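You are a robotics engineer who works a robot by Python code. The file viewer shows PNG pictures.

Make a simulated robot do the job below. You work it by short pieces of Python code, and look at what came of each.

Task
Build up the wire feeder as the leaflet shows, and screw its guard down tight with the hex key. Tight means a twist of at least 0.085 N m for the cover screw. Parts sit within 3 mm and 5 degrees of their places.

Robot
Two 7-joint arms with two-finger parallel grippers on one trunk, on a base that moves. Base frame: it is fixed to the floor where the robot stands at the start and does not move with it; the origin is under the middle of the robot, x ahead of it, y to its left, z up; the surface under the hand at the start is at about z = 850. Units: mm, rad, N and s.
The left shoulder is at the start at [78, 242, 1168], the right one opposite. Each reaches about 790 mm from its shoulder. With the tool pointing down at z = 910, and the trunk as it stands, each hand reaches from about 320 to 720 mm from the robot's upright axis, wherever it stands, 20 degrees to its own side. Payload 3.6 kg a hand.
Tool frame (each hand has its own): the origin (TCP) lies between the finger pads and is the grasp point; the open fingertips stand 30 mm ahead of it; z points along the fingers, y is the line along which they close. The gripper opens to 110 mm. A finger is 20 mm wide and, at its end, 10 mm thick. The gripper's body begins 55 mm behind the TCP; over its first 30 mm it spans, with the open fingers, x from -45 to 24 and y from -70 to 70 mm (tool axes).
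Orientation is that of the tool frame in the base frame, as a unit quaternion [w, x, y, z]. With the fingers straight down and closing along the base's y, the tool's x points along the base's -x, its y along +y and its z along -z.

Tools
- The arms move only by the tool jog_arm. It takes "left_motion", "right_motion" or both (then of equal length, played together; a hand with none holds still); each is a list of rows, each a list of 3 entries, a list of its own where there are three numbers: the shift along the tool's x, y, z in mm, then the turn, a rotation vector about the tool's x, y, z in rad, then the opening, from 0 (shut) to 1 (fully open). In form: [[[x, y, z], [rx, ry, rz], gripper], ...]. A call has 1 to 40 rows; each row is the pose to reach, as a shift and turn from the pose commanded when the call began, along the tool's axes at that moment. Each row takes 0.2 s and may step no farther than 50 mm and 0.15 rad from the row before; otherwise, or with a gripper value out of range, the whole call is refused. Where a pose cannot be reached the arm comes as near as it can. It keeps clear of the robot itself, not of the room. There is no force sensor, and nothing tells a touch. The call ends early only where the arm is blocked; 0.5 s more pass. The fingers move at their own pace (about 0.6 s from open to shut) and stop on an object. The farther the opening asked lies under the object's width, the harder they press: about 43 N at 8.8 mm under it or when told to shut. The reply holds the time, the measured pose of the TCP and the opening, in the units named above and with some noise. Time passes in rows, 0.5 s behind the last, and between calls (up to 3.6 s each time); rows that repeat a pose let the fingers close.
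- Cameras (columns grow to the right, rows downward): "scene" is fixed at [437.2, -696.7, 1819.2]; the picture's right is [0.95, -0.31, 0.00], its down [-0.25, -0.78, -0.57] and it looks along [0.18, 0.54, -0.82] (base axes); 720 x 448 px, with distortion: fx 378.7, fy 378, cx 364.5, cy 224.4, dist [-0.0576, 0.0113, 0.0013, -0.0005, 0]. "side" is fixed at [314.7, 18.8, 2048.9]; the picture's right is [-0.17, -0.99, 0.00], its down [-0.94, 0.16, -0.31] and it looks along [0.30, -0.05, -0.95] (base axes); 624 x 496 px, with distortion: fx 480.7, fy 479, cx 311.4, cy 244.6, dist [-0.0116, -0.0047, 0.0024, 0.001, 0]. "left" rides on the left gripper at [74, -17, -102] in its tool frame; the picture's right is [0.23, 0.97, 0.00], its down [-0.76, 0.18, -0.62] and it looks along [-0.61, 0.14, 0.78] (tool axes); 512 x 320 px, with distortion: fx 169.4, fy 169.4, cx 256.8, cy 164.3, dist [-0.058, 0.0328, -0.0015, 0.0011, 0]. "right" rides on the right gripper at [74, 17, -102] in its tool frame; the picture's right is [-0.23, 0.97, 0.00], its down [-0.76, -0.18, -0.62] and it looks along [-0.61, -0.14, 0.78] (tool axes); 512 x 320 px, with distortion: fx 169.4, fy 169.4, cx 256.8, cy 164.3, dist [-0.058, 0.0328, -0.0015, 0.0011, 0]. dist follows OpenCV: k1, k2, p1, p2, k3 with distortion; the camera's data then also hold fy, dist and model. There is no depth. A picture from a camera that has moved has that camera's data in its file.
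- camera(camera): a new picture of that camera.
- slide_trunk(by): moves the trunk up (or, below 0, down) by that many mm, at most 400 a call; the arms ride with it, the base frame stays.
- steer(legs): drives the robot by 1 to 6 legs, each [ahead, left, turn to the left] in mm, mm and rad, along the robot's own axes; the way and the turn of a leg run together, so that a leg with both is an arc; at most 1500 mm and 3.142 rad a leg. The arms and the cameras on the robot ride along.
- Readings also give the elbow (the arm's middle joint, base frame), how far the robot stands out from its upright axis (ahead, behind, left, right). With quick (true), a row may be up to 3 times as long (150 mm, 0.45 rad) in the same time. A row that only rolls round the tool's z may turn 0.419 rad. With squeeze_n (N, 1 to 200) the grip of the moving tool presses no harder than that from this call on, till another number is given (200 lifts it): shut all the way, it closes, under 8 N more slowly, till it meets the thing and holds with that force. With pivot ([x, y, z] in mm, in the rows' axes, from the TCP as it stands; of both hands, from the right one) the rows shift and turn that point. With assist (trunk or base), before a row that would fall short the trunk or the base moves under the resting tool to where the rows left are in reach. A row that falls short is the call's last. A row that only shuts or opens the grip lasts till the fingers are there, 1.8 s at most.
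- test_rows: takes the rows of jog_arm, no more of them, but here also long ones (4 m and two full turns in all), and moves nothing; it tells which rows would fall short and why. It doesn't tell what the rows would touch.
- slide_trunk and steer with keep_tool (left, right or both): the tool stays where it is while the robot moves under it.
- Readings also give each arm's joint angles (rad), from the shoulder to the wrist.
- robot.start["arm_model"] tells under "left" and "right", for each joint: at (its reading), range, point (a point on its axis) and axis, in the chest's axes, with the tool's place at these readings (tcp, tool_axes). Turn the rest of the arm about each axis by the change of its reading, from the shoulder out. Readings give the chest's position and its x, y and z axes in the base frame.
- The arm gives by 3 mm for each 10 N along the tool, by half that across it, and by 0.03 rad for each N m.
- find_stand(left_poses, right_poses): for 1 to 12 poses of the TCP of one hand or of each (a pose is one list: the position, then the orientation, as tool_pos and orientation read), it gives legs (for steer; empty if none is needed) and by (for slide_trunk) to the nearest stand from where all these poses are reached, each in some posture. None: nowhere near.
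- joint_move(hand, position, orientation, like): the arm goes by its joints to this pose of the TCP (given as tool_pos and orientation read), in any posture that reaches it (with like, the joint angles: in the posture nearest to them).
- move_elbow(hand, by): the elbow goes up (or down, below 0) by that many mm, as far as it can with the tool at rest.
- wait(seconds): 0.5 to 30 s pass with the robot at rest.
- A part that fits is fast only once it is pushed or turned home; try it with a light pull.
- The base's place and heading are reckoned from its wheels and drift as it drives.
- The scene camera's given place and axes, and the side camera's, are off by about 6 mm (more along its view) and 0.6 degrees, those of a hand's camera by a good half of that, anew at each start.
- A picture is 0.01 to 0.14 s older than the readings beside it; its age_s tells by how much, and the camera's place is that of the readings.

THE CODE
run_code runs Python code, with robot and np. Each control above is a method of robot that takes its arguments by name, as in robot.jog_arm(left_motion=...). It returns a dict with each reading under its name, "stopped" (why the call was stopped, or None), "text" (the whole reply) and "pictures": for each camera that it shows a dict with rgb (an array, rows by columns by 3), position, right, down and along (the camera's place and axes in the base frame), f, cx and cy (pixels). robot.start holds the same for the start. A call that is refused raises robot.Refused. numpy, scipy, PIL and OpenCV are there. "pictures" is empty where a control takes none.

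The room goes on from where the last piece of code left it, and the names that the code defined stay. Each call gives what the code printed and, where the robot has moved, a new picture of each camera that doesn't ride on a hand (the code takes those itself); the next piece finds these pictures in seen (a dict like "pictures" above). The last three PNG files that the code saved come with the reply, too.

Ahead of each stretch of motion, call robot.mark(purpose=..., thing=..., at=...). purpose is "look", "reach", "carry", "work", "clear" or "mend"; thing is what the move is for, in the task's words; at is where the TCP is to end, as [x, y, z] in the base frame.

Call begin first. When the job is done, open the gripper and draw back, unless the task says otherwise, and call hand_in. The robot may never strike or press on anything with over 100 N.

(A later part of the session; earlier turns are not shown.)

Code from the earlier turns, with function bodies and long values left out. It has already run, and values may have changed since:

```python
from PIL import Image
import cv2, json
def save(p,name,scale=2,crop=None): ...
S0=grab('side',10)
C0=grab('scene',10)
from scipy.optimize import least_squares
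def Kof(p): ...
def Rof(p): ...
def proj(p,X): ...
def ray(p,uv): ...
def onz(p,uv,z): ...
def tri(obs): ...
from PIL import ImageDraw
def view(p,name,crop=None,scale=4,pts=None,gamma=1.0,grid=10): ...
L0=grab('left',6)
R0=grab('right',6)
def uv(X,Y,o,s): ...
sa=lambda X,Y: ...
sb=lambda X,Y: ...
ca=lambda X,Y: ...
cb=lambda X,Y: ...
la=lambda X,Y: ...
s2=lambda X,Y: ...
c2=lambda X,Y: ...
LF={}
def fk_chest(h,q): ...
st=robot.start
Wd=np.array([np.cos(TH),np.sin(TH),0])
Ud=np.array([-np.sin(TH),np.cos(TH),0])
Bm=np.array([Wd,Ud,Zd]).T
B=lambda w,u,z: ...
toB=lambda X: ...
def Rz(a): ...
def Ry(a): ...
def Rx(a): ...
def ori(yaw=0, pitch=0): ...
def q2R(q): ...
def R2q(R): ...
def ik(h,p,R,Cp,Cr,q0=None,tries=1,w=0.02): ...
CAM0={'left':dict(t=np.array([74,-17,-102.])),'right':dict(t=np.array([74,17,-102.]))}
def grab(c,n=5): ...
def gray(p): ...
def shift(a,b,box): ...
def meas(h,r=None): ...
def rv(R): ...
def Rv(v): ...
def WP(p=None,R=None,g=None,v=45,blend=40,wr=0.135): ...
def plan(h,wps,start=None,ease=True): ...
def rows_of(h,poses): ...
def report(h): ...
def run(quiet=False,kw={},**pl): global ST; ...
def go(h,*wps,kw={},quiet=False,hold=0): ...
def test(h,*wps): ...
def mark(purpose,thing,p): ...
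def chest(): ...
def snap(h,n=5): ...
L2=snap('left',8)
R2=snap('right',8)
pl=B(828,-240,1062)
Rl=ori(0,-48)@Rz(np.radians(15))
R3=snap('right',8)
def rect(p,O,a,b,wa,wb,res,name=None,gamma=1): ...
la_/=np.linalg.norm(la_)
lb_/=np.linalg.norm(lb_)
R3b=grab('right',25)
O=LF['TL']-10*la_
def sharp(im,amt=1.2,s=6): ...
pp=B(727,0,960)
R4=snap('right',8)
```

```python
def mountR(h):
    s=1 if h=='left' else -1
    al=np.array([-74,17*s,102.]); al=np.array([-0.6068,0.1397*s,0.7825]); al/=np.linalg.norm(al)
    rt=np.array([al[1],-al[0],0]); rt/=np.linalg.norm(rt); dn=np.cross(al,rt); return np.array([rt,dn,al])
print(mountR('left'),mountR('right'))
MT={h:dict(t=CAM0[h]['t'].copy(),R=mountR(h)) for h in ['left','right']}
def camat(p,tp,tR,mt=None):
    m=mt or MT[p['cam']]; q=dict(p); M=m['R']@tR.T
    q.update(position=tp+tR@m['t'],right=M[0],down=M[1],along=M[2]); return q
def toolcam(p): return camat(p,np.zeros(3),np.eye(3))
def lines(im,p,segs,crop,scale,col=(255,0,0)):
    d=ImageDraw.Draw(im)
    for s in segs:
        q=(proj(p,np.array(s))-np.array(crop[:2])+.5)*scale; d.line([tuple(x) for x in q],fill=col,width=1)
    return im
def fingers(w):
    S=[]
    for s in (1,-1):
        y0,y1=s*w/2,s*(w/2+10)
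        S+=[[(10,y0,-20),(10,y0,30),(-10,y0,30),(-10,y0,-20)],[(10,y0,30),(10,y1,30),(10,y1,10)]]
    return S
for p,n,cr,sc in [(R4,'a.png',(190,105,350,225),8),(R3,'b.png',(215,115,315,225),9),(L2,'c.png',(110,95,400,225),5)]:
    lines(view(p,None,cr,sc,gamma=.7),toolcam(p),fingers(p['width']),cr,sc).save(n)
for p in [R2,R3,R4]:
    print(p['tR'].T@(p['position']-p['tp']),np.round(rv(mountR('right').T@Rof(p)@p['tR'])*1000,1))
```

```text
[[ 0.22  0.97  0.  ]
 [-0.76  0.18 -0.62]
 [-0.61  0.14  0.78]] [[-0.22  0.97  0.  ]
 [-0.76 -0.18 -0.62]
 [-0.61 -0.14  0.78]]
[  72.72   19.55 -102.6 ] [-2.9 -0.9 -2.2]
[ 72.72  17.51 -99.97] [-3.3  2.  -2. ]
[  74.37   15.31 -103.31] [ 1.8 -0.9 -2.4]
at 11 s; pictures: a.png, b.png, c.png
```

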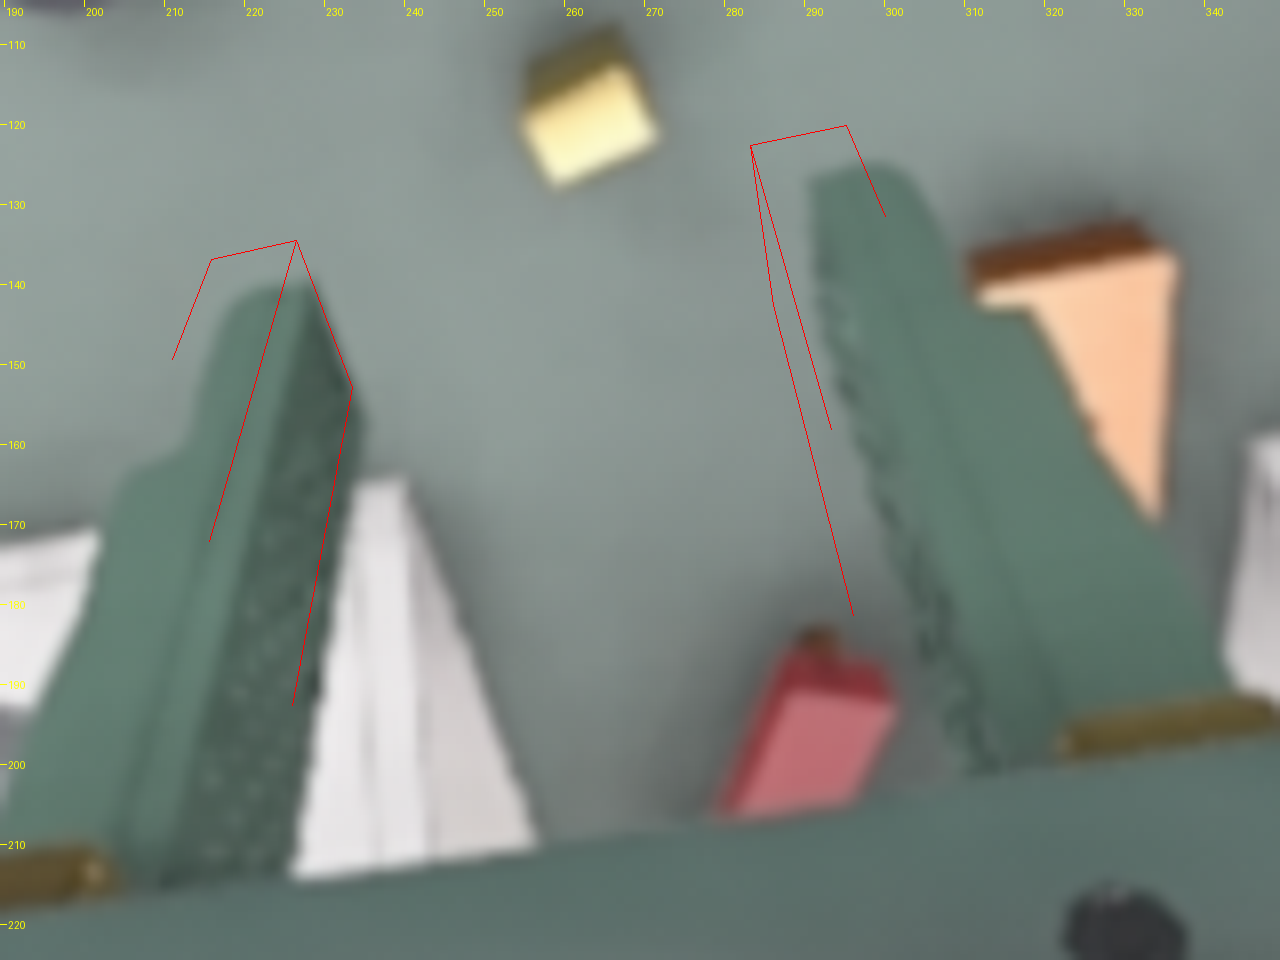

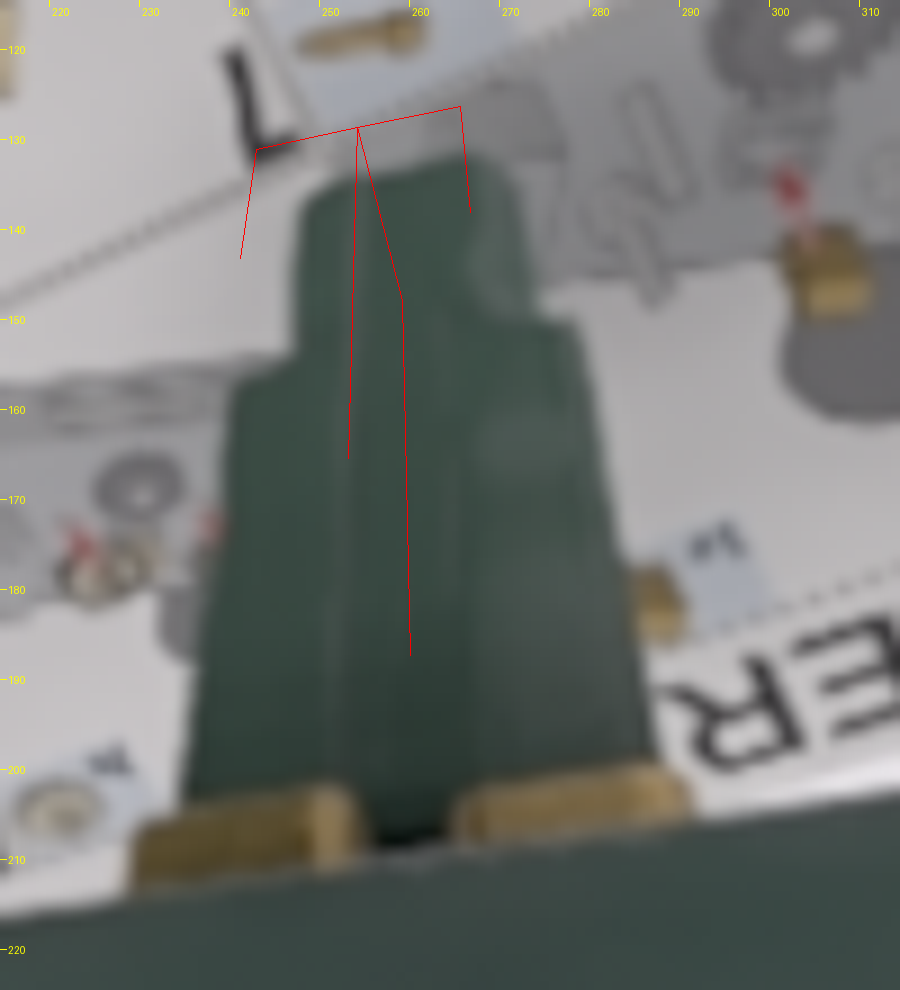

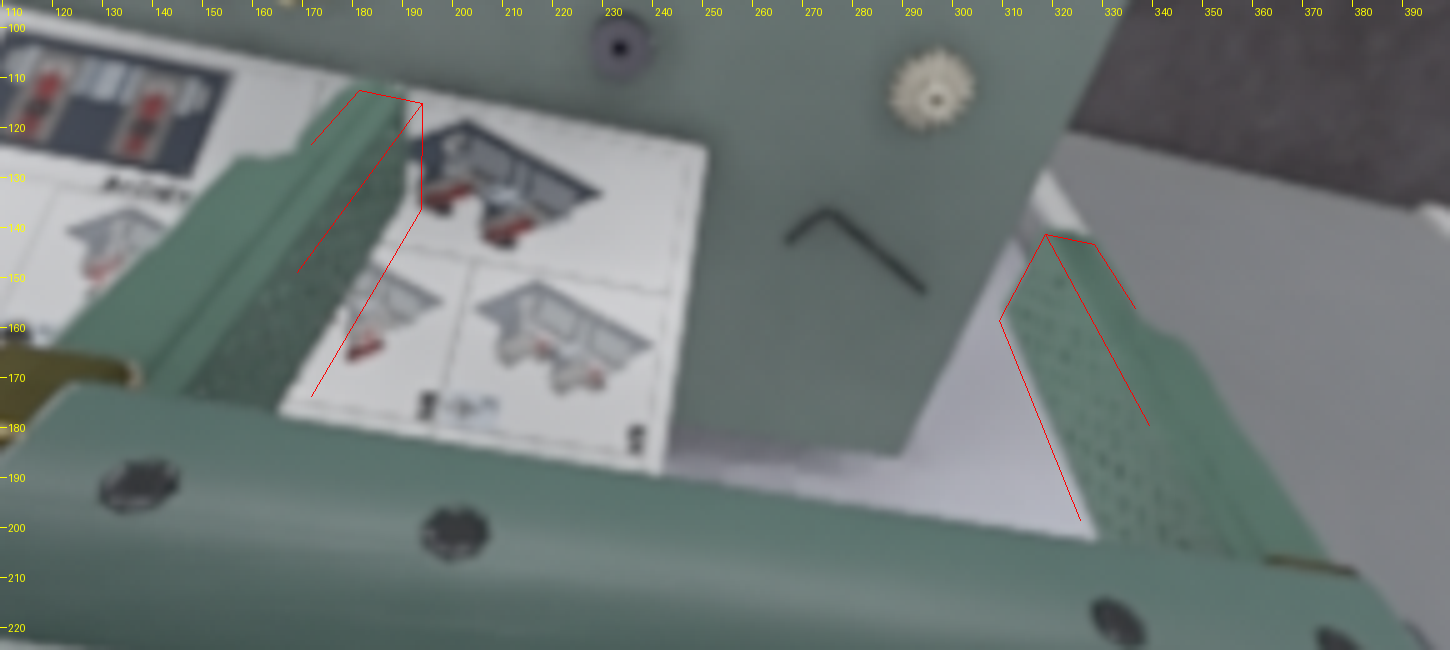

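```python
def montage(tiles,name,cols=None):
    cols=cols or int(np.ceil(np.sqrt(len(tiles)))); w=max(t.width for t in tiles); h=max(t.height for t in tiles)
    rows=-(-len(tiles)//cols); M=Image.new('RGB',(cols*(w+3),rows*(h+3)),(255,255,255))
    for i,t in enumerate(tiles): M.paste(t,((i%cols)*(w+3),(i//cols)*(h+3)))
    M.save(name)
def tile(p,c,r=20,scale=12,pts=None,gamma=.8,label=None,grid=5):
    c=np.round(c).astype(int); im=view(p,None,(c[0]-r,c[1]-r,c[0]+r,c[1]+r),scale,pts,gamma,grid)
    if label: ImageDraw.Draw(im).text((20,im.height-14),label,fill=(0,255,255))
    return im
montage([tile(R2,(196,156)),tile(R2,(332,128)),tile(R4,(228,150)),tile(R4,(295,137)),tile(L2,(187,123)),tile(L2,(320,151))],'a.png',3)
montage([tile(R0,(196,156)),tile(R0,(332,128)),tile(R2,(185,205)),tile(R2,(355,182)),tile(L0,(187,123)),tile(L0,(320,151))],'b.png',3)
```

```text
at 11 s; pictures: a.png, b.png
```

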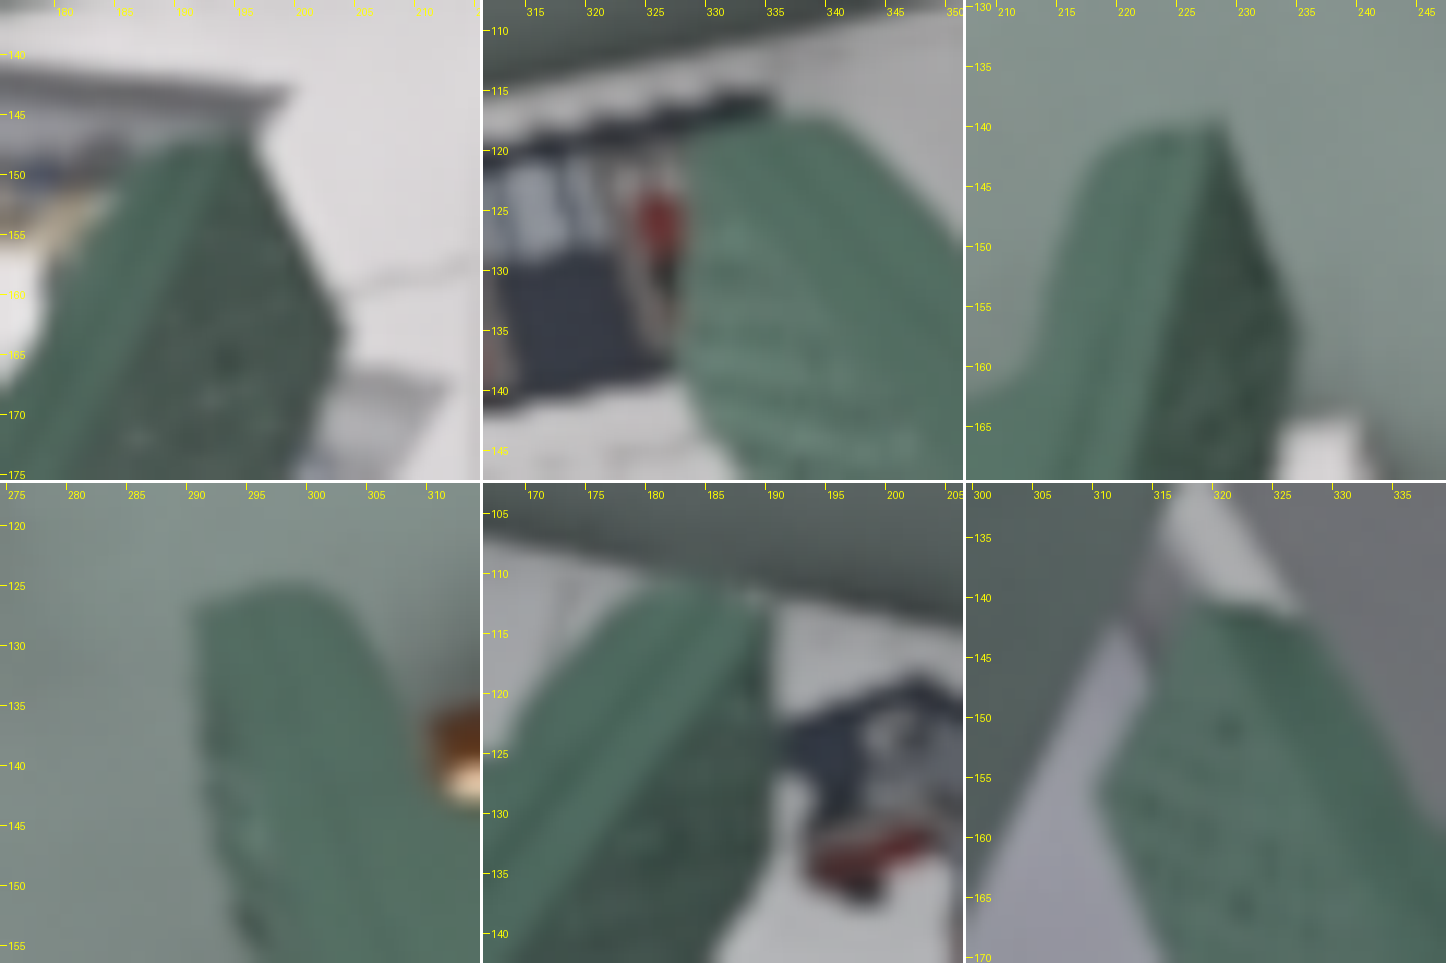

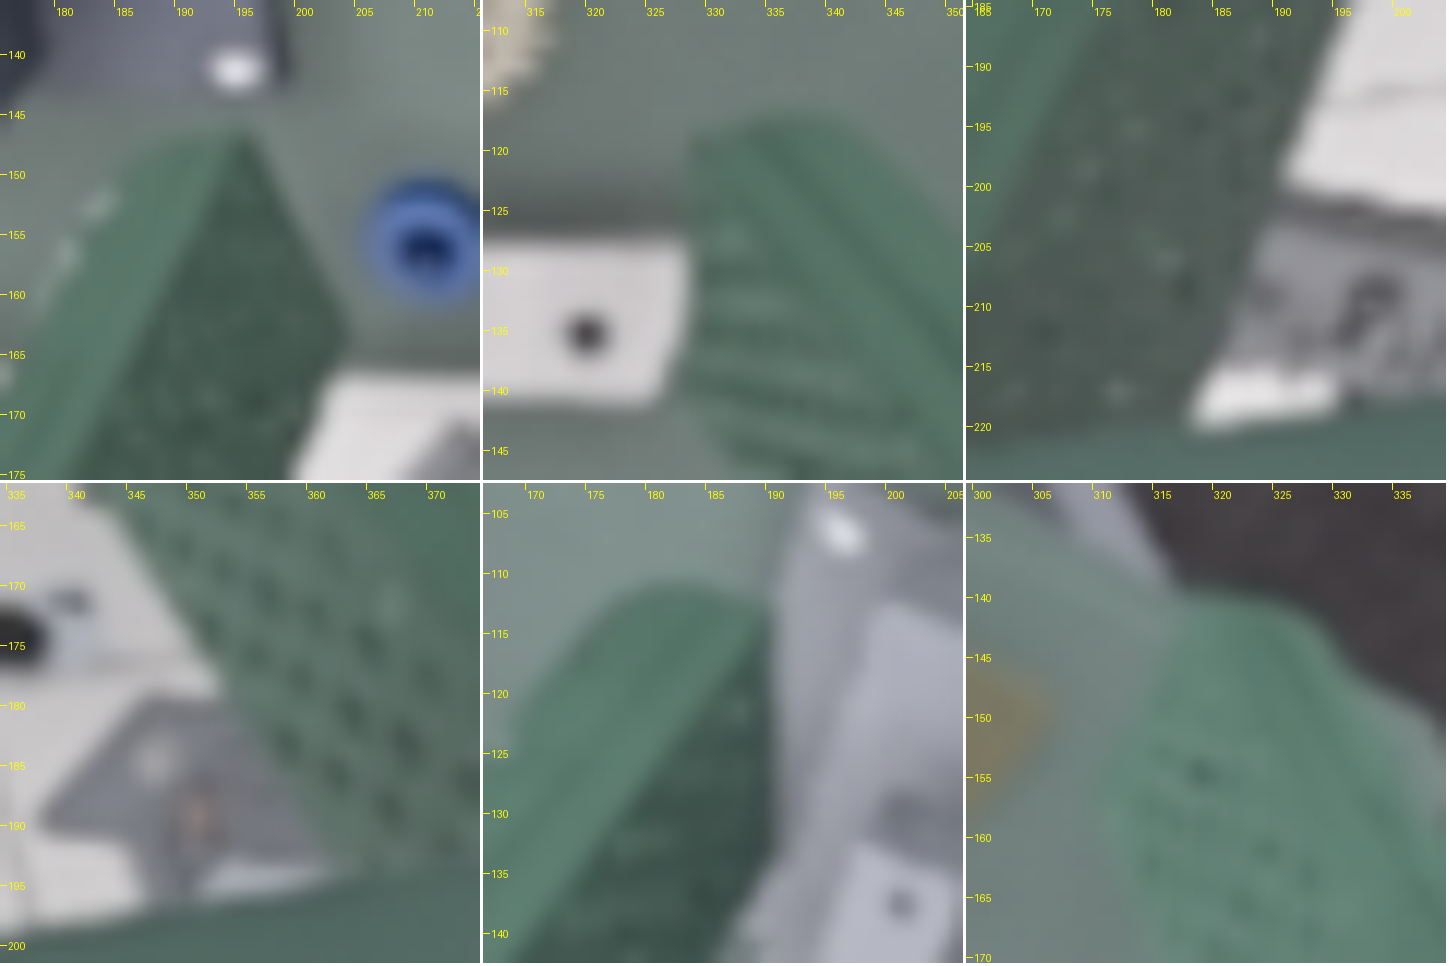

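```python
S1=grab('side',8); C1=grab('scene',8)
for p,h in [(R0,'right'),(L0,'left')]:
    p['tp'],p['tR']=meas(h,st); p['width']=110.
V={'R0':R0,'R2':R2,'R3':R3,'R4':R4,'L0':L0,'L2':L2,'S0':S0,'C0':C0}
from scipy import ndimage as ndi
def blob(p,c,r=3.0,sign=-1,search=3,ch=None):
    g=gray(p) if ch is None else ch(np.asarray(p['rgb'],np.float32)); g=sign*g
    c=np.array(c,float); H,W=g.shape
    if search:
        f=cv2.GaussianBlur(g,(0,0),max(.7,r*.4))-cv2.GaussianBlur(g,(0,0),r*1.2)
        x0,y0=np.round(c).astype(int); sub=f[max(y0-search,0):y0+search+1,max(x0-search,0):x0+search+1]
        j,i=np.unravel_index(sub.argmax(),sub.shape); c=np.array([max(x0-search,0)+i,max(y0-search,0)+j],float)
    for it in range(8):
        d=np.arange(-r*1.3,r*1.3+.01,.25); xx,yy=np.meshgrid(d,d); rr=np.hypot(xx,yy)
        v=ndi.map_coordinates(g,[c[1]+yy,c[0]+xx],order=3,mode='nearest')
        bg=np.median(v[(rr>r)&(rr<r*1.3)]); pk=np.percentile(v[rr<r],95)
        w=np.clip((v-bg)/(pk-bg+1e-6)-.3,0,.4)*(rr<r*1.15)
        if w.sum()<=0: break
        c=c+np.array([(w*xx).sum(),(w*yy).sum()])/w.sum()
    return c
f25=lambda X,Y:np.array([X/2.5-.5,Y/2.5-.5])
OBS={}
def add(v,n,c,r=None,sign=-1,search=2,sig=.3):
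    c=np.array(c,float) if r is None else blob(V[v],c,r,sign,search); OBS[(v,n)]=(c,sig)
# R4
for n,c,r in [('hB2',(182,92),9),('hA2',(401,27),8),('scrR',(874,49),10),('black1',(487,231),6),('redA1',(58,468),5),('redA2',(15,479),4.5)]: add('R4',n,f25(*c),r)
for n,c,r in [('hB2',(370,173),3),('hB1',(348,135),3.2),('hA2',(453,147),3),('hA1',(436,106),3.2),('scrR',(633,152),4),('scrL',(682,139),4),('black1',(487,222),2.5),('gear1',(609,53),3),('or1',(649,307),2.5),('or2',(671,396),2.2),('redB1',(614,393),2.2),('black2',(1060,183),3.5),('redA1',(253,359),2.2),('redA2',(272,351),2.2)]: add('R2',n,f25(*c),r)
for n,c,r in [('hB1',(547,271),3),('hA1',(629,273),3),('scrR',(764,339),3),('scrL',(801,339),3),('black1',(628,351),2.3),('gear1',(776,279),2),('or1',(728,434),2.2),('or2',(716,494),2),('holeR',(993,307),2.2)]: add('R0',n,f25(*c),r,search=1)
for n,c,r in [('holeL',(562,76),3),('black2',(585,261),3),('gear2',(742,286),2),('or1',(160,202),3.5),('redB1',(126,284),2.5)]: add('L2',n,f25(*c),r,search=1)
for n,c,r in [('holeL',(617,416),2),('holeR',(504,344),2),('scrR',(318,296),3.5),('scrL',(361,313),3.2),('hA1',(111,141),4),('black1',(146,246),3),('or1',(301,385),2.5)]: add('L0',n,f25(*c),r,search=1)
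for n,c,r in [('holeL',sa(509,646),2),('holeR',sa(850,754),2),('gear2',sa(142,346),2),('black2',sa(523,355),2.2),('scrL',sb(178,665),3),('scrR',sb(281,674),3),('gear1',sb(272,831),2),('black1',sb(647,650),2.3),('or1',sb(347,359),2.5),('or2',sb(366,111),2.5),('redB1',sb(510,166),2.3)]: add('S0',n,c[1],r,search=1)
for n,c,r in [('holeL',ca(396,378),1.6),('holeR',ca(321,654),1.6),('scrL',cb(476,156),2.5),('scrR',cb(484,248),2.5),('gear1',cb(302,257),1.8),('black1',cb(587,611),2.2),('or1',cb(875,274),2.3),('or2',c2(246,134),2),('hA1',cb(314,621),2.3),('hA2',cb(399,616),2.3),('hB1',cb(324,848),2.3),('hB2',cb(413,843),2.3),('redA1',c2(87,984),2.5),('redA2',c2(72,918),2.5)]: add('C0',n,c[1],r,search=1)
for k,(a,b) in {'lTL':(s2(133,47),c2(444,42)),'lTR':(s2(1259,150),c2(744,991)),'lBR':(s2(968,768),c2(186,1126)),'lBL':(s2(16,678),c2(59,330))}.items():
    add('S0',k,a[1],sig=.5); add('C0',k,b[1],sig=.5)
add('R3','lTL',f25(1209,366),sig=.7); add('R4','lBL',f25(601,412),sig=.7); add('R2','lBL',f25(545,320),sig=.6); add('R2','lTR',f25(165,648),sig=.7); add('R0','lBL',uv(607,760,(170,60),7),sig=.6)
def show(keys,name,r=9,scale=7,cols=11,pred=None):
    montage([tile(V[v],OBS[(v,n)][0],r,scale,[OBS[(v,n)][0]],label=v+' '+n,grid=0) for v,n in keys],name,cols)
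show(list(OBS),'a.png')
TOBS={}
for h,v,cs in [('right','R2',[(342,611),(464,598),(826,555),(1002,532)]),('left','L2',[(345,481),(502,504),(834,549),(946,563)])]:
    for i,c in enumerate(cs): TOBS[(h,i)]=blob(V[v],f25(*c),11,-1,1)
montage([tile(V['R2' if h=='right' else 'L2'],c,14,8,[c]) for (h,i),c in TOBS.items()],'b.png',4)
```

```text
at 11 s; pictures: a.png, b.png
```

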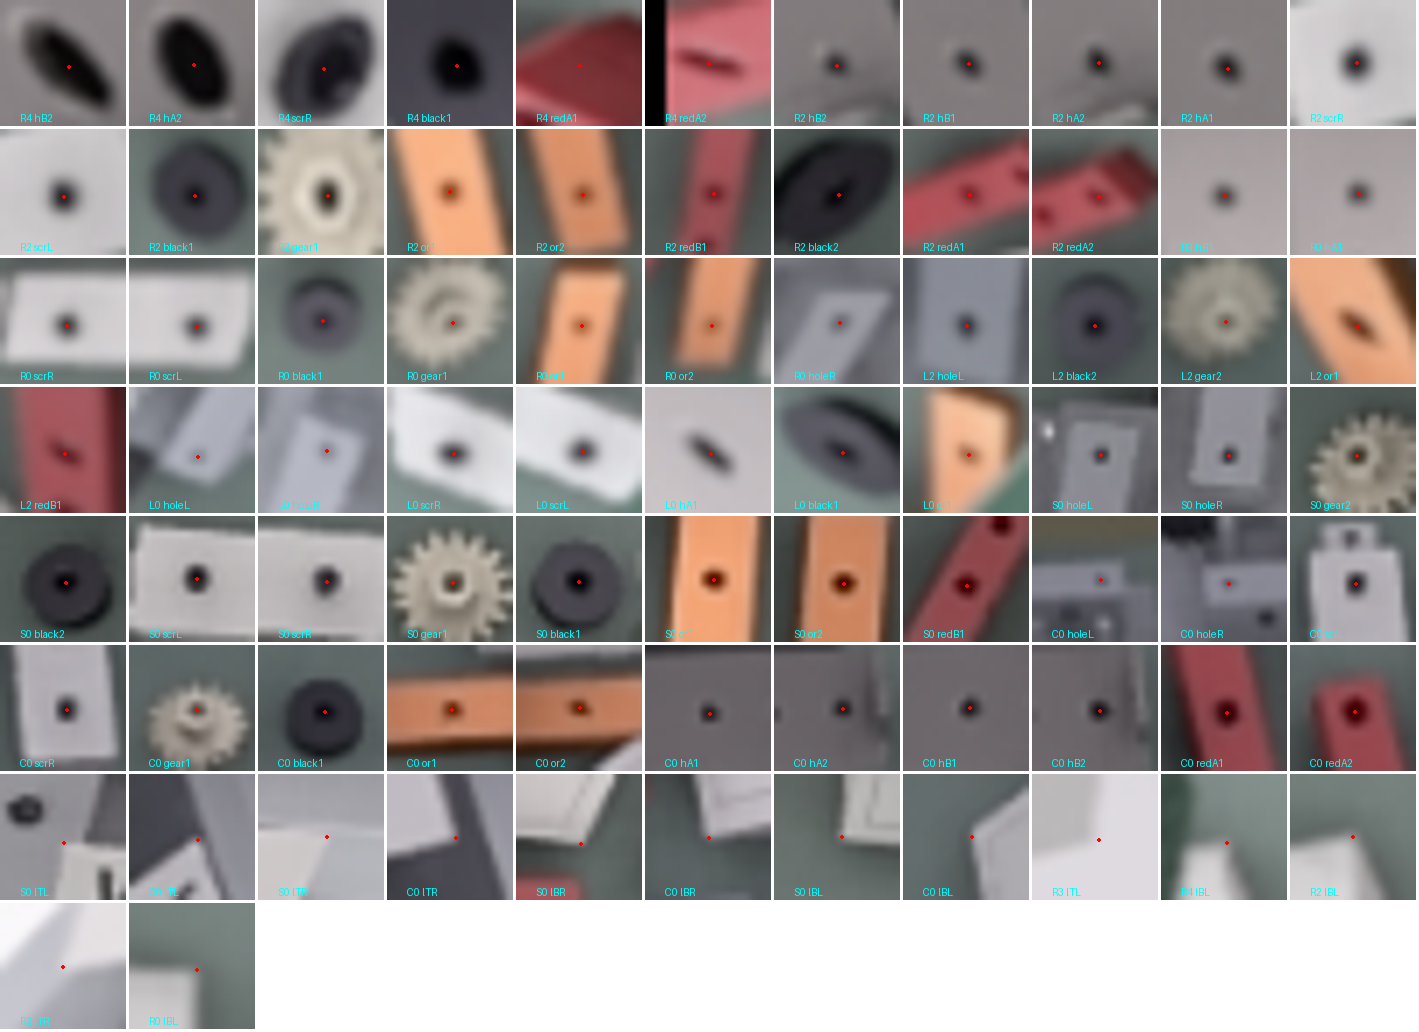

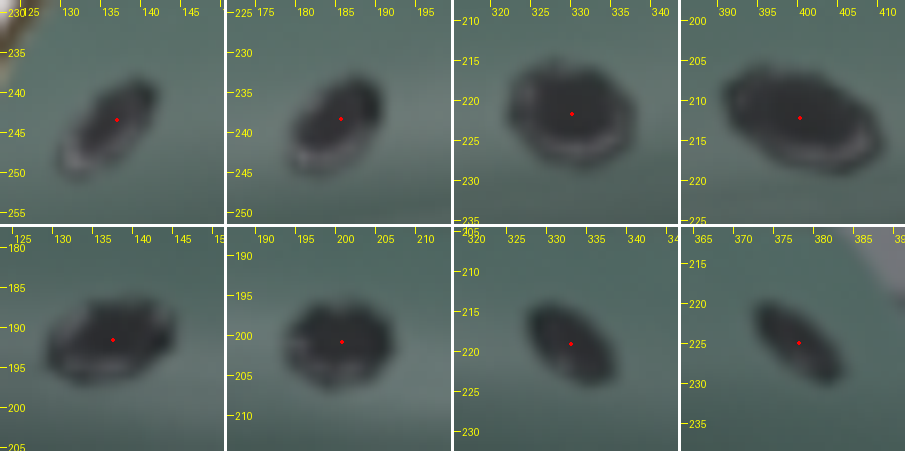

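```python
for k in [('R4','redA1'),('R4','redA2')]: OBS.pop(k)
TOBS[('right',0)]+=(-.5,.6); TOBS[('right',1)]+=(-.4,.5); TOBS[('right',3)]+=(0,.2)
FOBS=[('right',110.1,-1,1,(195.7,145.8)),('right',110.1,-1,-1,(204.6,163.2)),('right',110.1,1,1,(328.6,118.6)),('right',110.1,1,-1,(328.0,139.8)),
('right',49.9,-1,1,(228.7,138.9)),('right',49.9,-1,-1,(235.3,157.0)),('right',49.9,1,1,(290.2,126.6)),
('left',110,-1,1,(190.6,112.3)),('left',110,-1,-1,(190.8,133.3)),('left',110,1,1,(318.3,139.5)),('left',110,1,-1,(309.9,156.5))]
from scipy.sparse import lil_matrix
PT={}; DV={}; XT=dict(e=np.array([0.9,10.,30.]),scr=np.array([20,-60,30,52.]),odo=np.zeros(3))
SIG=dict(p=.7,r=.0015)
PRI=[]   # extra priors: (names, fn(list of points)->residuals)
def vcam(v,d=None,mt=None,odo=None):
    p=V[v]; d=DV.get(v,np.zeros(6)) if d is None else d
    if p['cam'] in MT:
        tp,tR=p['tp']+d[:3],Rv(d[3:]/1000)@p['tR']
        if v in('R0','L0'):
            o=XT['odo'] if odo is None else odo; Ro=Rz(o[2]/1000); tp=Ro@tp+np.r_[o[:2],0]; tR=Ro@tR
        return camat(p,tp,tR,mt)
    q=dict(p); M=Rof(p)@Rv(d[3:]/1000).T; q.update(position=p['position']+d[:3],right=M[0],down=M[1],along=M[2]); return q
DM={h:np.zeros(6) for h in MT}
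def mk(h,d): return dict(t=CAM0[h]['t']+d[:3],R=mountR(h)@Rv(d[3:]/1000).T)
def BA(verbose=True,thr=2.5):
    names=sorted({n for v,n in OBS}); names=[n for n in names if sum((v,n) in OBS for v in V)>=2 or n in PT]
    views=[v for v in V if any((v,n) in OBS for n in names)]
    for n in names:
        if n not in PT: PT[n]=tri([(vcam(v),OBS[(v,n)][0]) for v in views if (v,n) in OBS])[0]
    x0=np.r_[DM['left'],DM['right'],XT['e'],XT['scr'],XT['odo'],np.ravel([DV.get(v,np.zeros(6)) for v in views]),np.ravel([PT[n] for n in names])]
    iv=22; ip=iv+6*len(views); ni={n:i for i,n in enumerate(names)}
    per={v:[n for n in names if (v,n) in OBS] for v in views}
    idx={v:np.array([ni[n] for n in per[v]]) for v in views}; U={v:np.array([OBS[(v,n)][0] for n in per[v]]) for v in views}; SG={v:np.array([OBS[(v,n)][1] for n in per[v]])[:,None] for v in views}
    def f(x,sp=False):
        mt={'left':mk('left',x[:6]),'right':mk('right',x[6:12])}; e=x[12:15]; sc=x[15:19]; P=x[ip:].reshape(-1,3); out=[]; dep=[]
        def put(r,d): 
            out.append(np.ravel(r))
            if sp: dep.extend([d]*np.size(r))
        g=list(range(22))
        put(np.r_[x[:3]/4,x[3:6]/6,x[6:9]/4,x[9:12]/6,(e-[.5,10,30])/[1,.5,.5],x[19:22]/8,(sc[1]+60)/10],g)
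        tc={h:camat(V['R2' if h=='right' else 'L2'],np.zeros(3),np.eye(3),mt[h]) for h in mt}
        for h,w,sy,sx,c in FOBS: put((proj(tc[h],[sx*e[1],sy*(w/2+e[0]),e[2]])[0]-c)/.4,g)
        for (h,i),c in TOBS.items(): put((proj(tc[h],[sc[0],[-sc[3],-sc[2],sc[2],sc[3]][i],sc[1]])[0]-c)/.4,g)
        for k,v in enumerate(views):
            d=x[iv+6*k:iv+6*k+6]; c=V[v]['cam']; dd=list(range(iv+6*k,iv+6*k+6))
            put(np.r_[d[:3]/SIG['p'],d[3:]/1000/SIG['r']] if c in MT else np.r_[d[:3]/12,d[3:]/12],dd)
            r=(proj(vcam(v,d,mt.get(c),x[19:22]),P[idx[v]])-U[v])/SG[v]; r=r/np.sqrt(np.sqrt(1+(r/2.)**2))
            if sp:
                for j,rr in zip(idx[v],r): put(rr,g+dd+[ip+3*j,ip+3*j+1,ip+3*j+2])
            else: put(r,None)
        for ns,fn in PRI:
            if all(n in ni for n in ns): put(fn([P[ni[n]] for n in ns]),[ip+3*ni[n]+k for n in ns for k in range(3)])
        r=np.concatenate(out); return (r,dep) if sp else r
    r,dep=f(x0,True); Sp=lil_matrix((len(r),len(x0)),dtype=int)
    for i,d in enumerate(dep): Sp[i,d]=1
    from scipy.optimize._numdiff import approx_derivative,group_columns
    Sp=Sp.tocsc(); grp=group_columns(Sp); x=x0.copy()
    for it in range(12):
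        r=f(x); J=approx_derivative(f,x,method='2-point',abs_step=1e-4,f0=r,sparsity=(Sp,grp)); H=(J.T@J).toarray()+1e-4*np.eye(len(x))
        dx=-np.linalg.solve(H,J.T@r); x+=dx
        if np.abs(dx).max()<.01: break
    global COV; sd=np.sqrt(np.diag(np.linalg.inv(H))); COV={n:sd[ip+3*ni[n]:ip+3*ni[n]+3] for n in names}
    DM['left'],DM['right']=x[:6],x[6:12]; XT.update(e=x[12:15],scr=x[15:19],odo=x[19:22])
    for h in MT: MT[h]=mk(h,DM[h])
    for k,v in enumerate(views): DV[v]=x[iv+6*k:iv+6*k+6]
    for n in names: PT[n]=x[ip+3*ni[n]:ip+3*ni[n]+3]
    print('chi2',round((r**2).sum(),1),'dof',len(r)-len(x),'L',x[:6],'R',x[6:12],'sdR',sd[6:12],XT)
    for v in views:
        e=proj(vcam(v),np.array([PT[n] for n in per[v]]))-U[v]
        bad=[(n,np.round(ee,1).tolist()) for n,ee,s in zip(per[v],e,SG[v]) if np.abs(ee).max()>thr*s]
        if verbose or bad: print(v,DV[v],'n',len(e),'rms %.2f'%np.sqrt((e**2).mean()),bad)
BA()
for n in PT: print(n,toB(PT[n]),COV[n])
```

```text
chi2 38.0 dof 126 L [-1.98  0.2   0.22 -6.26 -1.77 -4.03] R [ 0.13 -4.55  7.01 -3.5   3.57 -4.75] sdR [0.57 0.26 0.96 1.36 2.62 1.64] {'e': array([ 1.  ,  9.69, 29.96]), 'scr': array([ 23.77, -65.17,  24.75,  45.11]), 'odo': array([ 2.59, -0.58, -1.79])}
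R0 [-0.35  0.1  -0.29 -0.25  0.69  0.23] n 10 rms 0.16 []
R2 [ 0.55  0.4   0.03  0.43 -0.54 -0.12] n 16 rms 0.12 []
R3 [ 0.12 -0.35  0.05  0.13 -0.01 -0.36] n 1 rms 0.17 []
R4 [-0.07  0.07 -0.28  0.14 -0.12 -0.27] n 5 rms 0.05 []
L0 [ 0.37 -0.11  0.35 -0.59 -0.74  0.4 ] n 7 rms 0.07 []
L2 [-0.62 -0.11  0.18 -0.85  0.85 -0.44] n 5 rms 0.07 []
S0 [ 3.28  0.23 -6.85  1.    2.1   6.04] n 15 rms 0.13 []
C0 [-1.17 -3.07 -4.92  2.67 -7.83 -1.91] n 18 rms 0.10 []
black1 [688.   -63.31 862.08] [0.9  0.87 1.71]
black2 [776.26 473.68 865.98] [1.38 0.94 2.13]
gear1 [592.26  90.23 870.37] [0.91 0.74 1.98]
gear2 [764.55 640.98 871.74] [ 6.03  3.86 13.38]
hA1 [591.13 -62.42 864.38] [0.93 0.88 1.71]
hA2 [621.18 -62.12 864.86] [0.92 0.83 1.81]
hB1 [ 591.66 -148.11  864.12] [1.01 1.03 1.87]
hB2 [ 621.6  -148.01  864.36] [0.97 1.06 1.63]
holeL [628.44 441.37 915.41] [1.03 0.76 1.89]
holeR [594.58 295.81 916.25] [1.08 0.83 1.7 ]
lBL [802.24 -45.97 852.51] [1.48 1.14 2.38]
lBR [ 798.5  -464.65  854.16] [1.78 2.12 3.89]
lTL [ 951.06  -46.27 1115.45] [1.52 1.06 1.14]
lTR [ 948.55 -465.55 1112.75] [1.69 1.98 1.84]
or1 [810.67  74.57 863.64] [1.14 0.82 1.74]
or2 [933.98  75.24 864.4 ] [1.55 0.97 2.15]
redA1 [ 759.86 -403.02  871.29] [1.3  1.74 1.97]
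redA2 [ 757.29 -373.05  870.78] [1.27 1.65 1.95]
redB1 [907.65   8.3  871.85] [1.44 1.29 2.21]
scrL [661.75 136.44 866.77] [0.96 0.71 1.73]
scrR [662.01  92.5  866.89] [0.87 0.66 1.51]
at 11 s; pictures: none, as the robot has not moved
```

```python
u4=lambda X,Y:uv(X,Y,(220,50),10)
c4=vcam('R4')
def boxpts(x,z0=850):
    w,u,yaw,a,b,h=x; R=Bm@Rz(np.radians(yaw)); c=B(w,u,z0)
    return {(i,j,k):c+R@np.array([i*a/2,j*b/2,k*h]) for i in(-1,1) for j in(-1,1) for k in(0,1)}
ob={(-1,-1,1):u4(348,700),(-1,1,1):u4(472,632),(1,1,1):u4(525,720),(1,-1,1):u4(395,787),(-1,-1,0):u4(358,630),(-1,1,0):u4(472,573)}
def f(x):
    P=boxpts(x); return np.ravel([proj(c4,P[k])[0]-v for k,v in ob.items()])
s=least_squares(f,[730,3,10,13,16,22]); print(s.x,s.fun); CG=s.x
def boxsegs(P): return [[P[(-1,-1,k)],P[(-1,1,k)],P[(1,1,k)],P[(1,-1,k)],P[(-1,-1,k)]] for k in(0,1)]+[[P[(i,j,0)],P[(i,j,1)]] for i in(-1,1) for j in(-1,1)]
def ov(c,segs,X,r=20,scale=12,gamma=.8,label=None,grid=5):
    q=np.round(proj(c,X)[0]).astype(int); cr=(q[0]-r,q[1]-r,q[0]+r,q[1]+r)
    im=lines(view(c,None,cr,scale,None,gamma,grid),c,segs,cr,scale)
    if label: ImageDraw.Draw(im).text((20,im.height-14),label,fill=(0,255,255))
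    return im
montage([ov(vcam(v),boxsegs(boxpts(CG)),B(CG[0],CG[1],860),14,14,label=v) for v in ['R4','R2','R0','S0','C0','L0']],'a.png',3)
def top(c,w0,u0,z,dw,du,res,name=None,gamma=.8,grid=10):
    # top view: picture up = +w, left = +u
    im=rect(c,B(w0+dw/2,u0+du/2,z),-Ud,-Wd,du,dw,res,None,gamma); d=ImageDraw.Draw(im)
    if grid:
        for u in range(int(np.ceil((u0-du/2)/grid))*grid,int(u0+du/2)+1,grid):
            X=(u0+du/2-u)/res; d.line([X,0,X,6],fill=(255,255,0)); d.text((X+2,6),str(u),fill=(255,255,0))
        for w in range(int(np.ceil((w0-dw/2)/grid))*grid,int(w0+dw/2)+1,grid):
            Y=(w0+dw/2-w)/res; d.line([0,Y,6,Y],fill=(255,255,0)); d.text((8,Y-5),str(w),fill=(255,255,0))
    if name: im.save(name)
    return im
montage([top(vcam('S0'),605,368,895,130,220,.2),top(vcam('L2'),605,368,895,130,220,.2)],'b.png',1)
```

```text
[733.85   3.45  15.64  11.94  16.24  20.47] [ 0.17 -0.06  0.53  0.17 -0.17  0.21  0.37 -0.34 -0.66  0.25 -0.32 -0.24]
at 11 s; pictures: a.png, b.png
```

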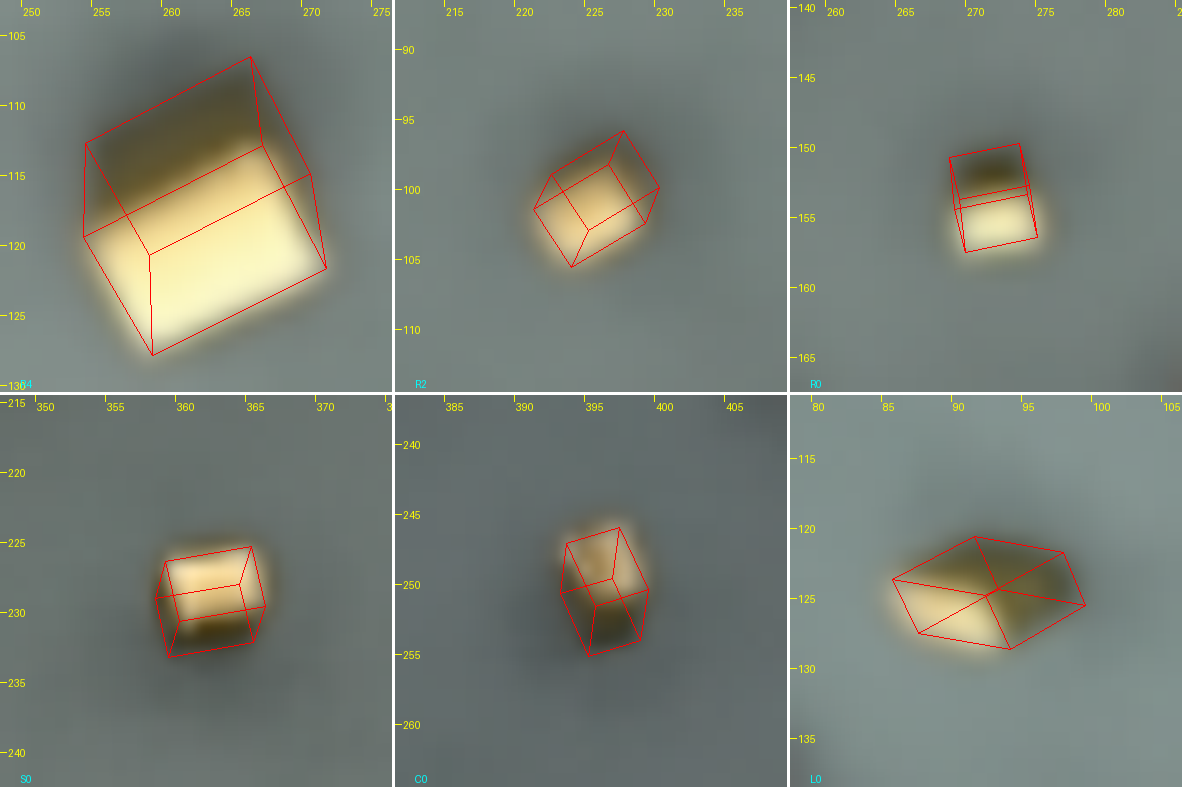

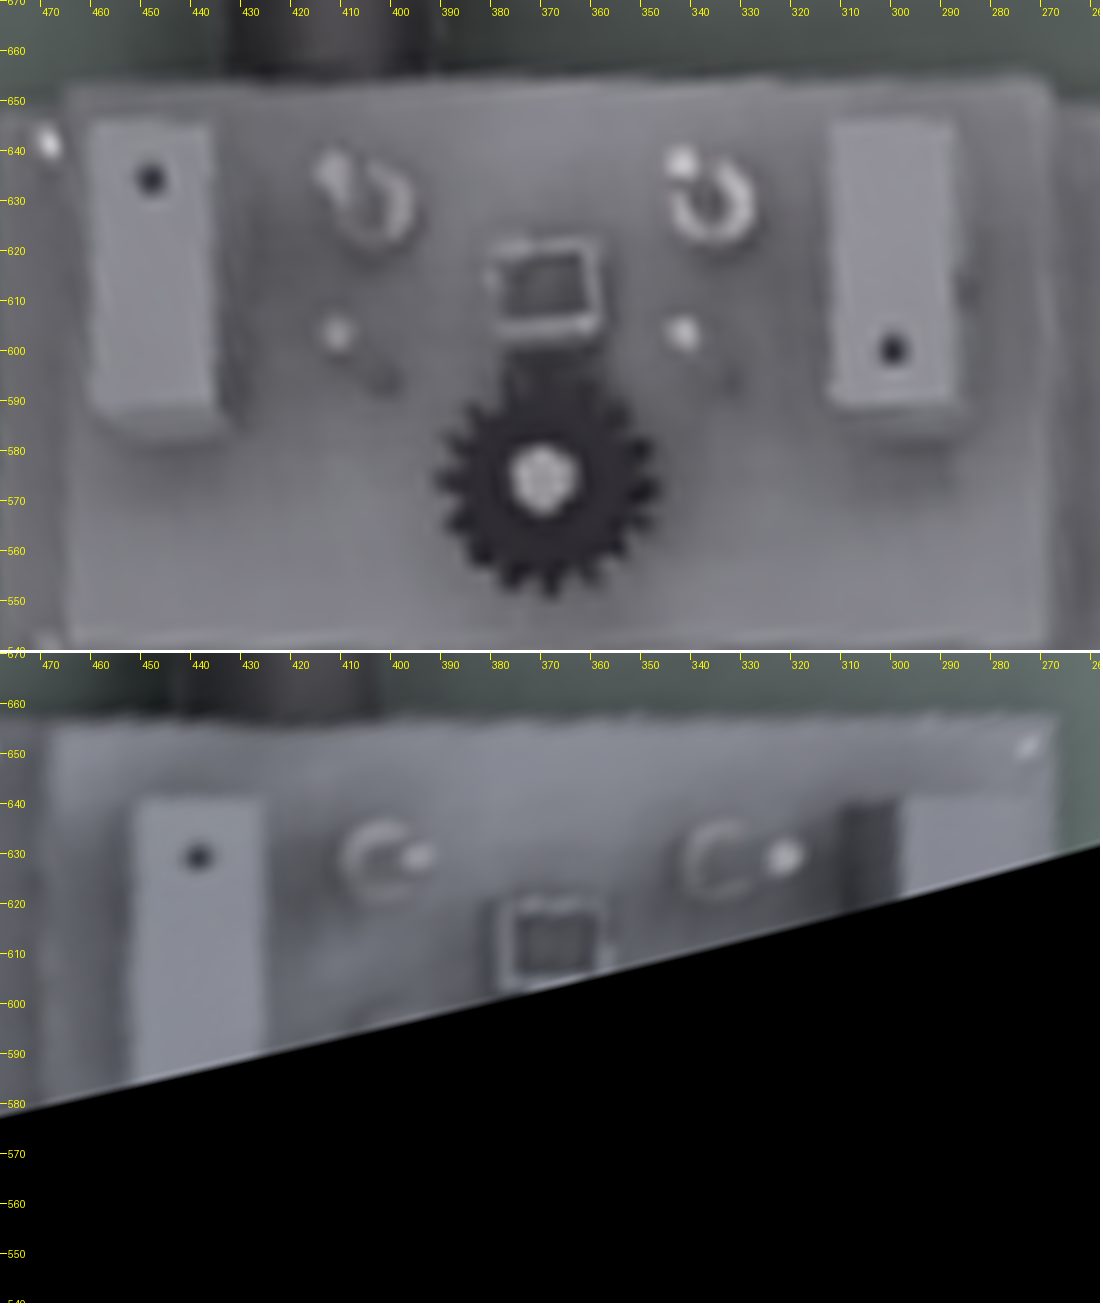

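```python
Rg=ori(15.6-90)
go('right',WP(B(733.9,3.4,910),Rg,0.27))
V['R5']=R5=snap('right',8)
view(R5,'a.png',None,2.5,grid=50)
ov(vcam('R5'),boxsegs(boxpts(CG)),B(CG[0],CG[1],865),30,14).save('b.png')
```

```text
t 14.6 rows 11 chest [ 273.02  273.55 1170.2 ]
right at [734.68   4.44 911.5 ] err [0.78 1.04 1.5 ] mrad [1. 2. 1.] w 30.0 q [ 1.78  0.82 -1.84  1.66 -2.03  1.59 -1.49]
at 15 s; pictures: scene, side, a.png, b.png
```

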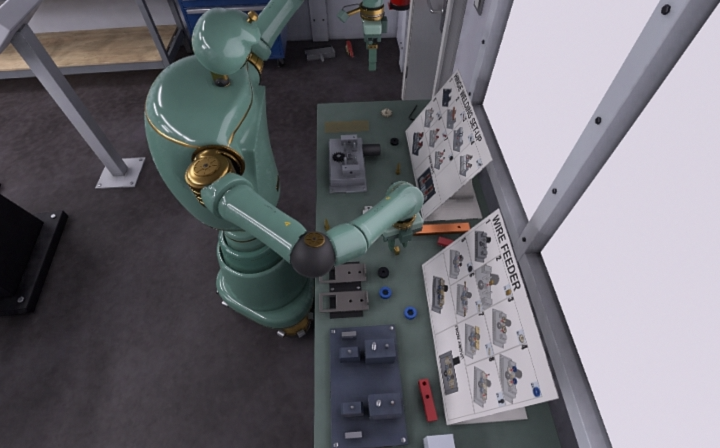

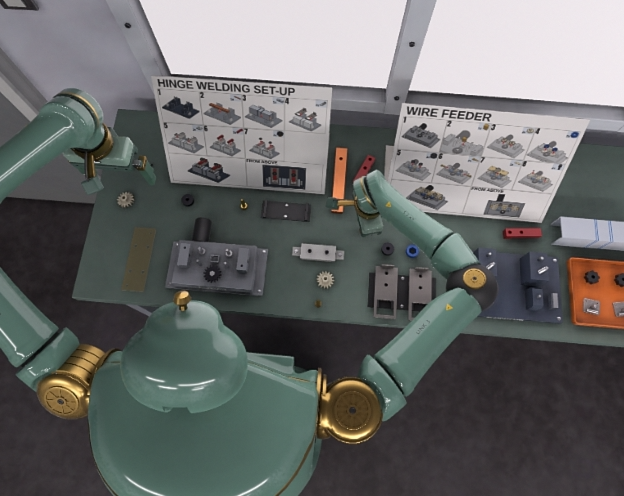

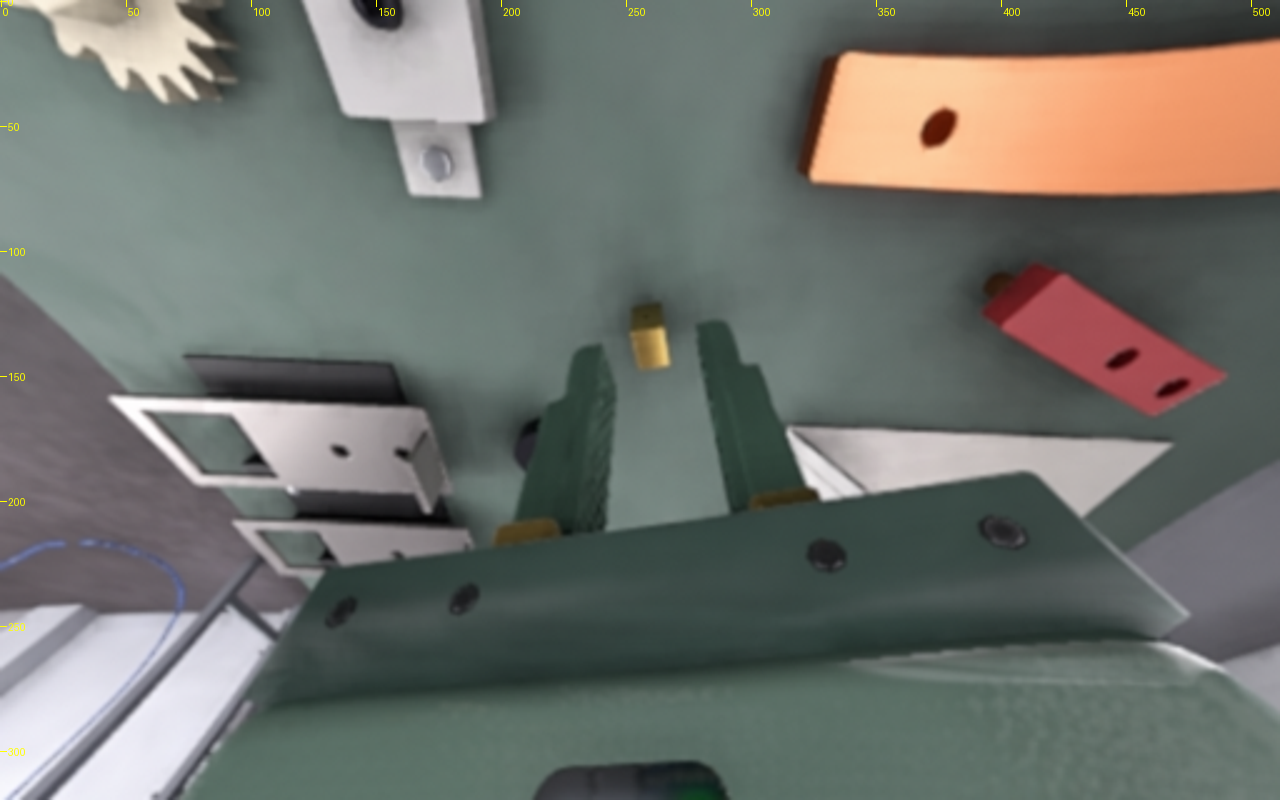

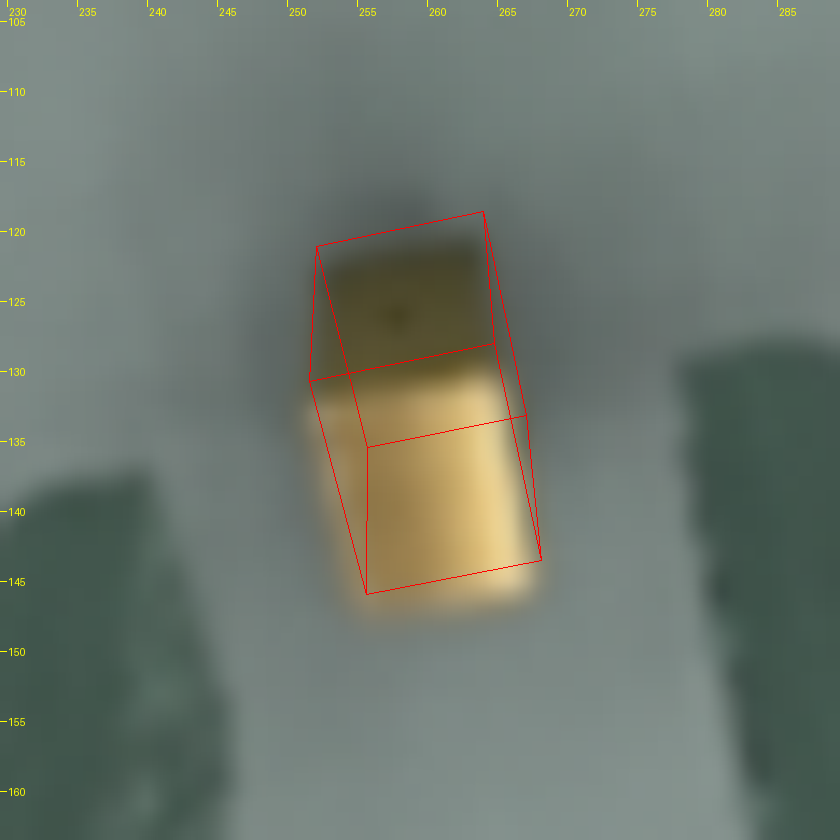

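```python
add('R5','or1',f25(938,128),11); add('R5','redB1',f25(1122,358),8); add('R5','hA1',f25(340,451),5); add('R5','lBL',f25(787,426),sig=.7)
u5=lambda X,Y:uv(X,Y,(230,105),14)
for k,c in ob.items(): add('R4','cg%d%d%d'%k,c,sig=.4)
for k,c in {(-1,1,1):u5(307,403),(1,1,1):u5(493,370),(1,-1,1):u5(538,598),(-1,-1,1):u5(352,628),(-1,1,0):u5(317,263),(1,1,0):u5(483,232)}.items(): add('R5','cg%d%d%d'%k,c,sig=.4)
BA()
for n in PT:
    if n.startswith('cg') or n in('or1','hA1','scrR','black1','holeL'): print(n,toB(PT[n]),COV[n])
for v in ['R2','R3','R4','R5']: print(v,'corr',toB(DV[v][:3]),'cmd-meas',toB(V[v]['cp']-V[v]['tp']),'cam-implied',toB(V[v]['position']-V[v]['tR']@CAM0['right']['t']-V[v]['tp']))
```

```text
chi2 43.8 dof 139 L [-1.84  0.28  0.23 -5.73 -2.6  -3.69] R [ 0.25 -4.56  7.02 -3.41  2.9  -4.67] sdR [0.53 0.25 0.83 1.29 2.14 1.62] {'e': array([ 1.02,  9.7 , 29.97]), 'scr': array([ 23.96, -65.25,  24.7 ,  45.03]), 'odo': array([ 2.74, -0.85, -1.58])}
R0 [-0.34  0.1  -0.32 -0.27  0.73  0.2 ] n 10 rms 0.15 []
R2 [ 0.6   0.29  0.12  0.2  -0.58 -0.  ] n 16 rms 0.13 []
R3 [ 0.12 -0.37  0.07  0.15 -0.03 -0.38] n 1 rms 0.18 []
R4 [ 0.18 -0.29  0.06  0.14 -0.24 -0.56] n 10 rms 0.12 []
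L0 [ 0.36 -0.11  0.29 -0.56 -0.68  0.43] n 7 rms 0.06 []
L2 [-0.64 -0.17  0.26 -1.18  0.83 -0.48] n 5 rms 0.09 []
S0 [ 3.29  0.12 -7.22  0.8   1.8   6.19] n 15 rms 0.15 []
C0 [-0.69 -2.78 -5.23  2.6  -7.81 -1.76] n 18 rms 0.09 []
R5 [-0.28  0.56 -0.45  0.13  0.09  0.18] n 9 rms 0.13 []
black1 [688.27 -63.48 862.62] [0.62 0.74 1.41]
hA1 [591.31 -62.4  864.96] [0.66 0.67 1.2 ]
holeL [628.64 441.07 915.64] [0.84 0.7  1.76]
or1 [810.61  74.33 864.26] [0.73 0.63 1.41]
scrR [662.38  92.27 867.11] [0.59 0.59 1.29]
cg-1-11 [728.93  -6.05 875.08] [0.62 0.77 1.47]
cg-110 [725.6    9.69 853.51] [0.63 0.73 1.65]
cg-111 [725.41   8.82 872.29] [0.62 0.71 1.48]
cg1-11 [740.9   -3.37 874.53] [0.65 0.8  1.5 ]
cg111 [736.63  12.59 873.75] [0.64 0.72 1.53]
R2 corr [0.51 0.43 0.12] cmd-meas [0. 0. 0.] cam-implied [1.3  2.54 0.6 ]
R3 corr [ 0.21 -0.33  0.07] cmd-meas [1.2  1.22 1.7 ] cam-implied [ 2.42  0.17 -0.36]
R4 corr [ 0.25 -0.24  0.06] cmd-meas [-1.11 -1.09  1.2 ] cam-implied [-0.36 -1.69  1.32]
R5 corr [-0.42  0.47 -0.45] cmd-meas [-0.78 -1.04 -1.5 ] cam-implied [0.16 0.68 0.52]
at 15 s; pictures: none, as the robot has not moved
```

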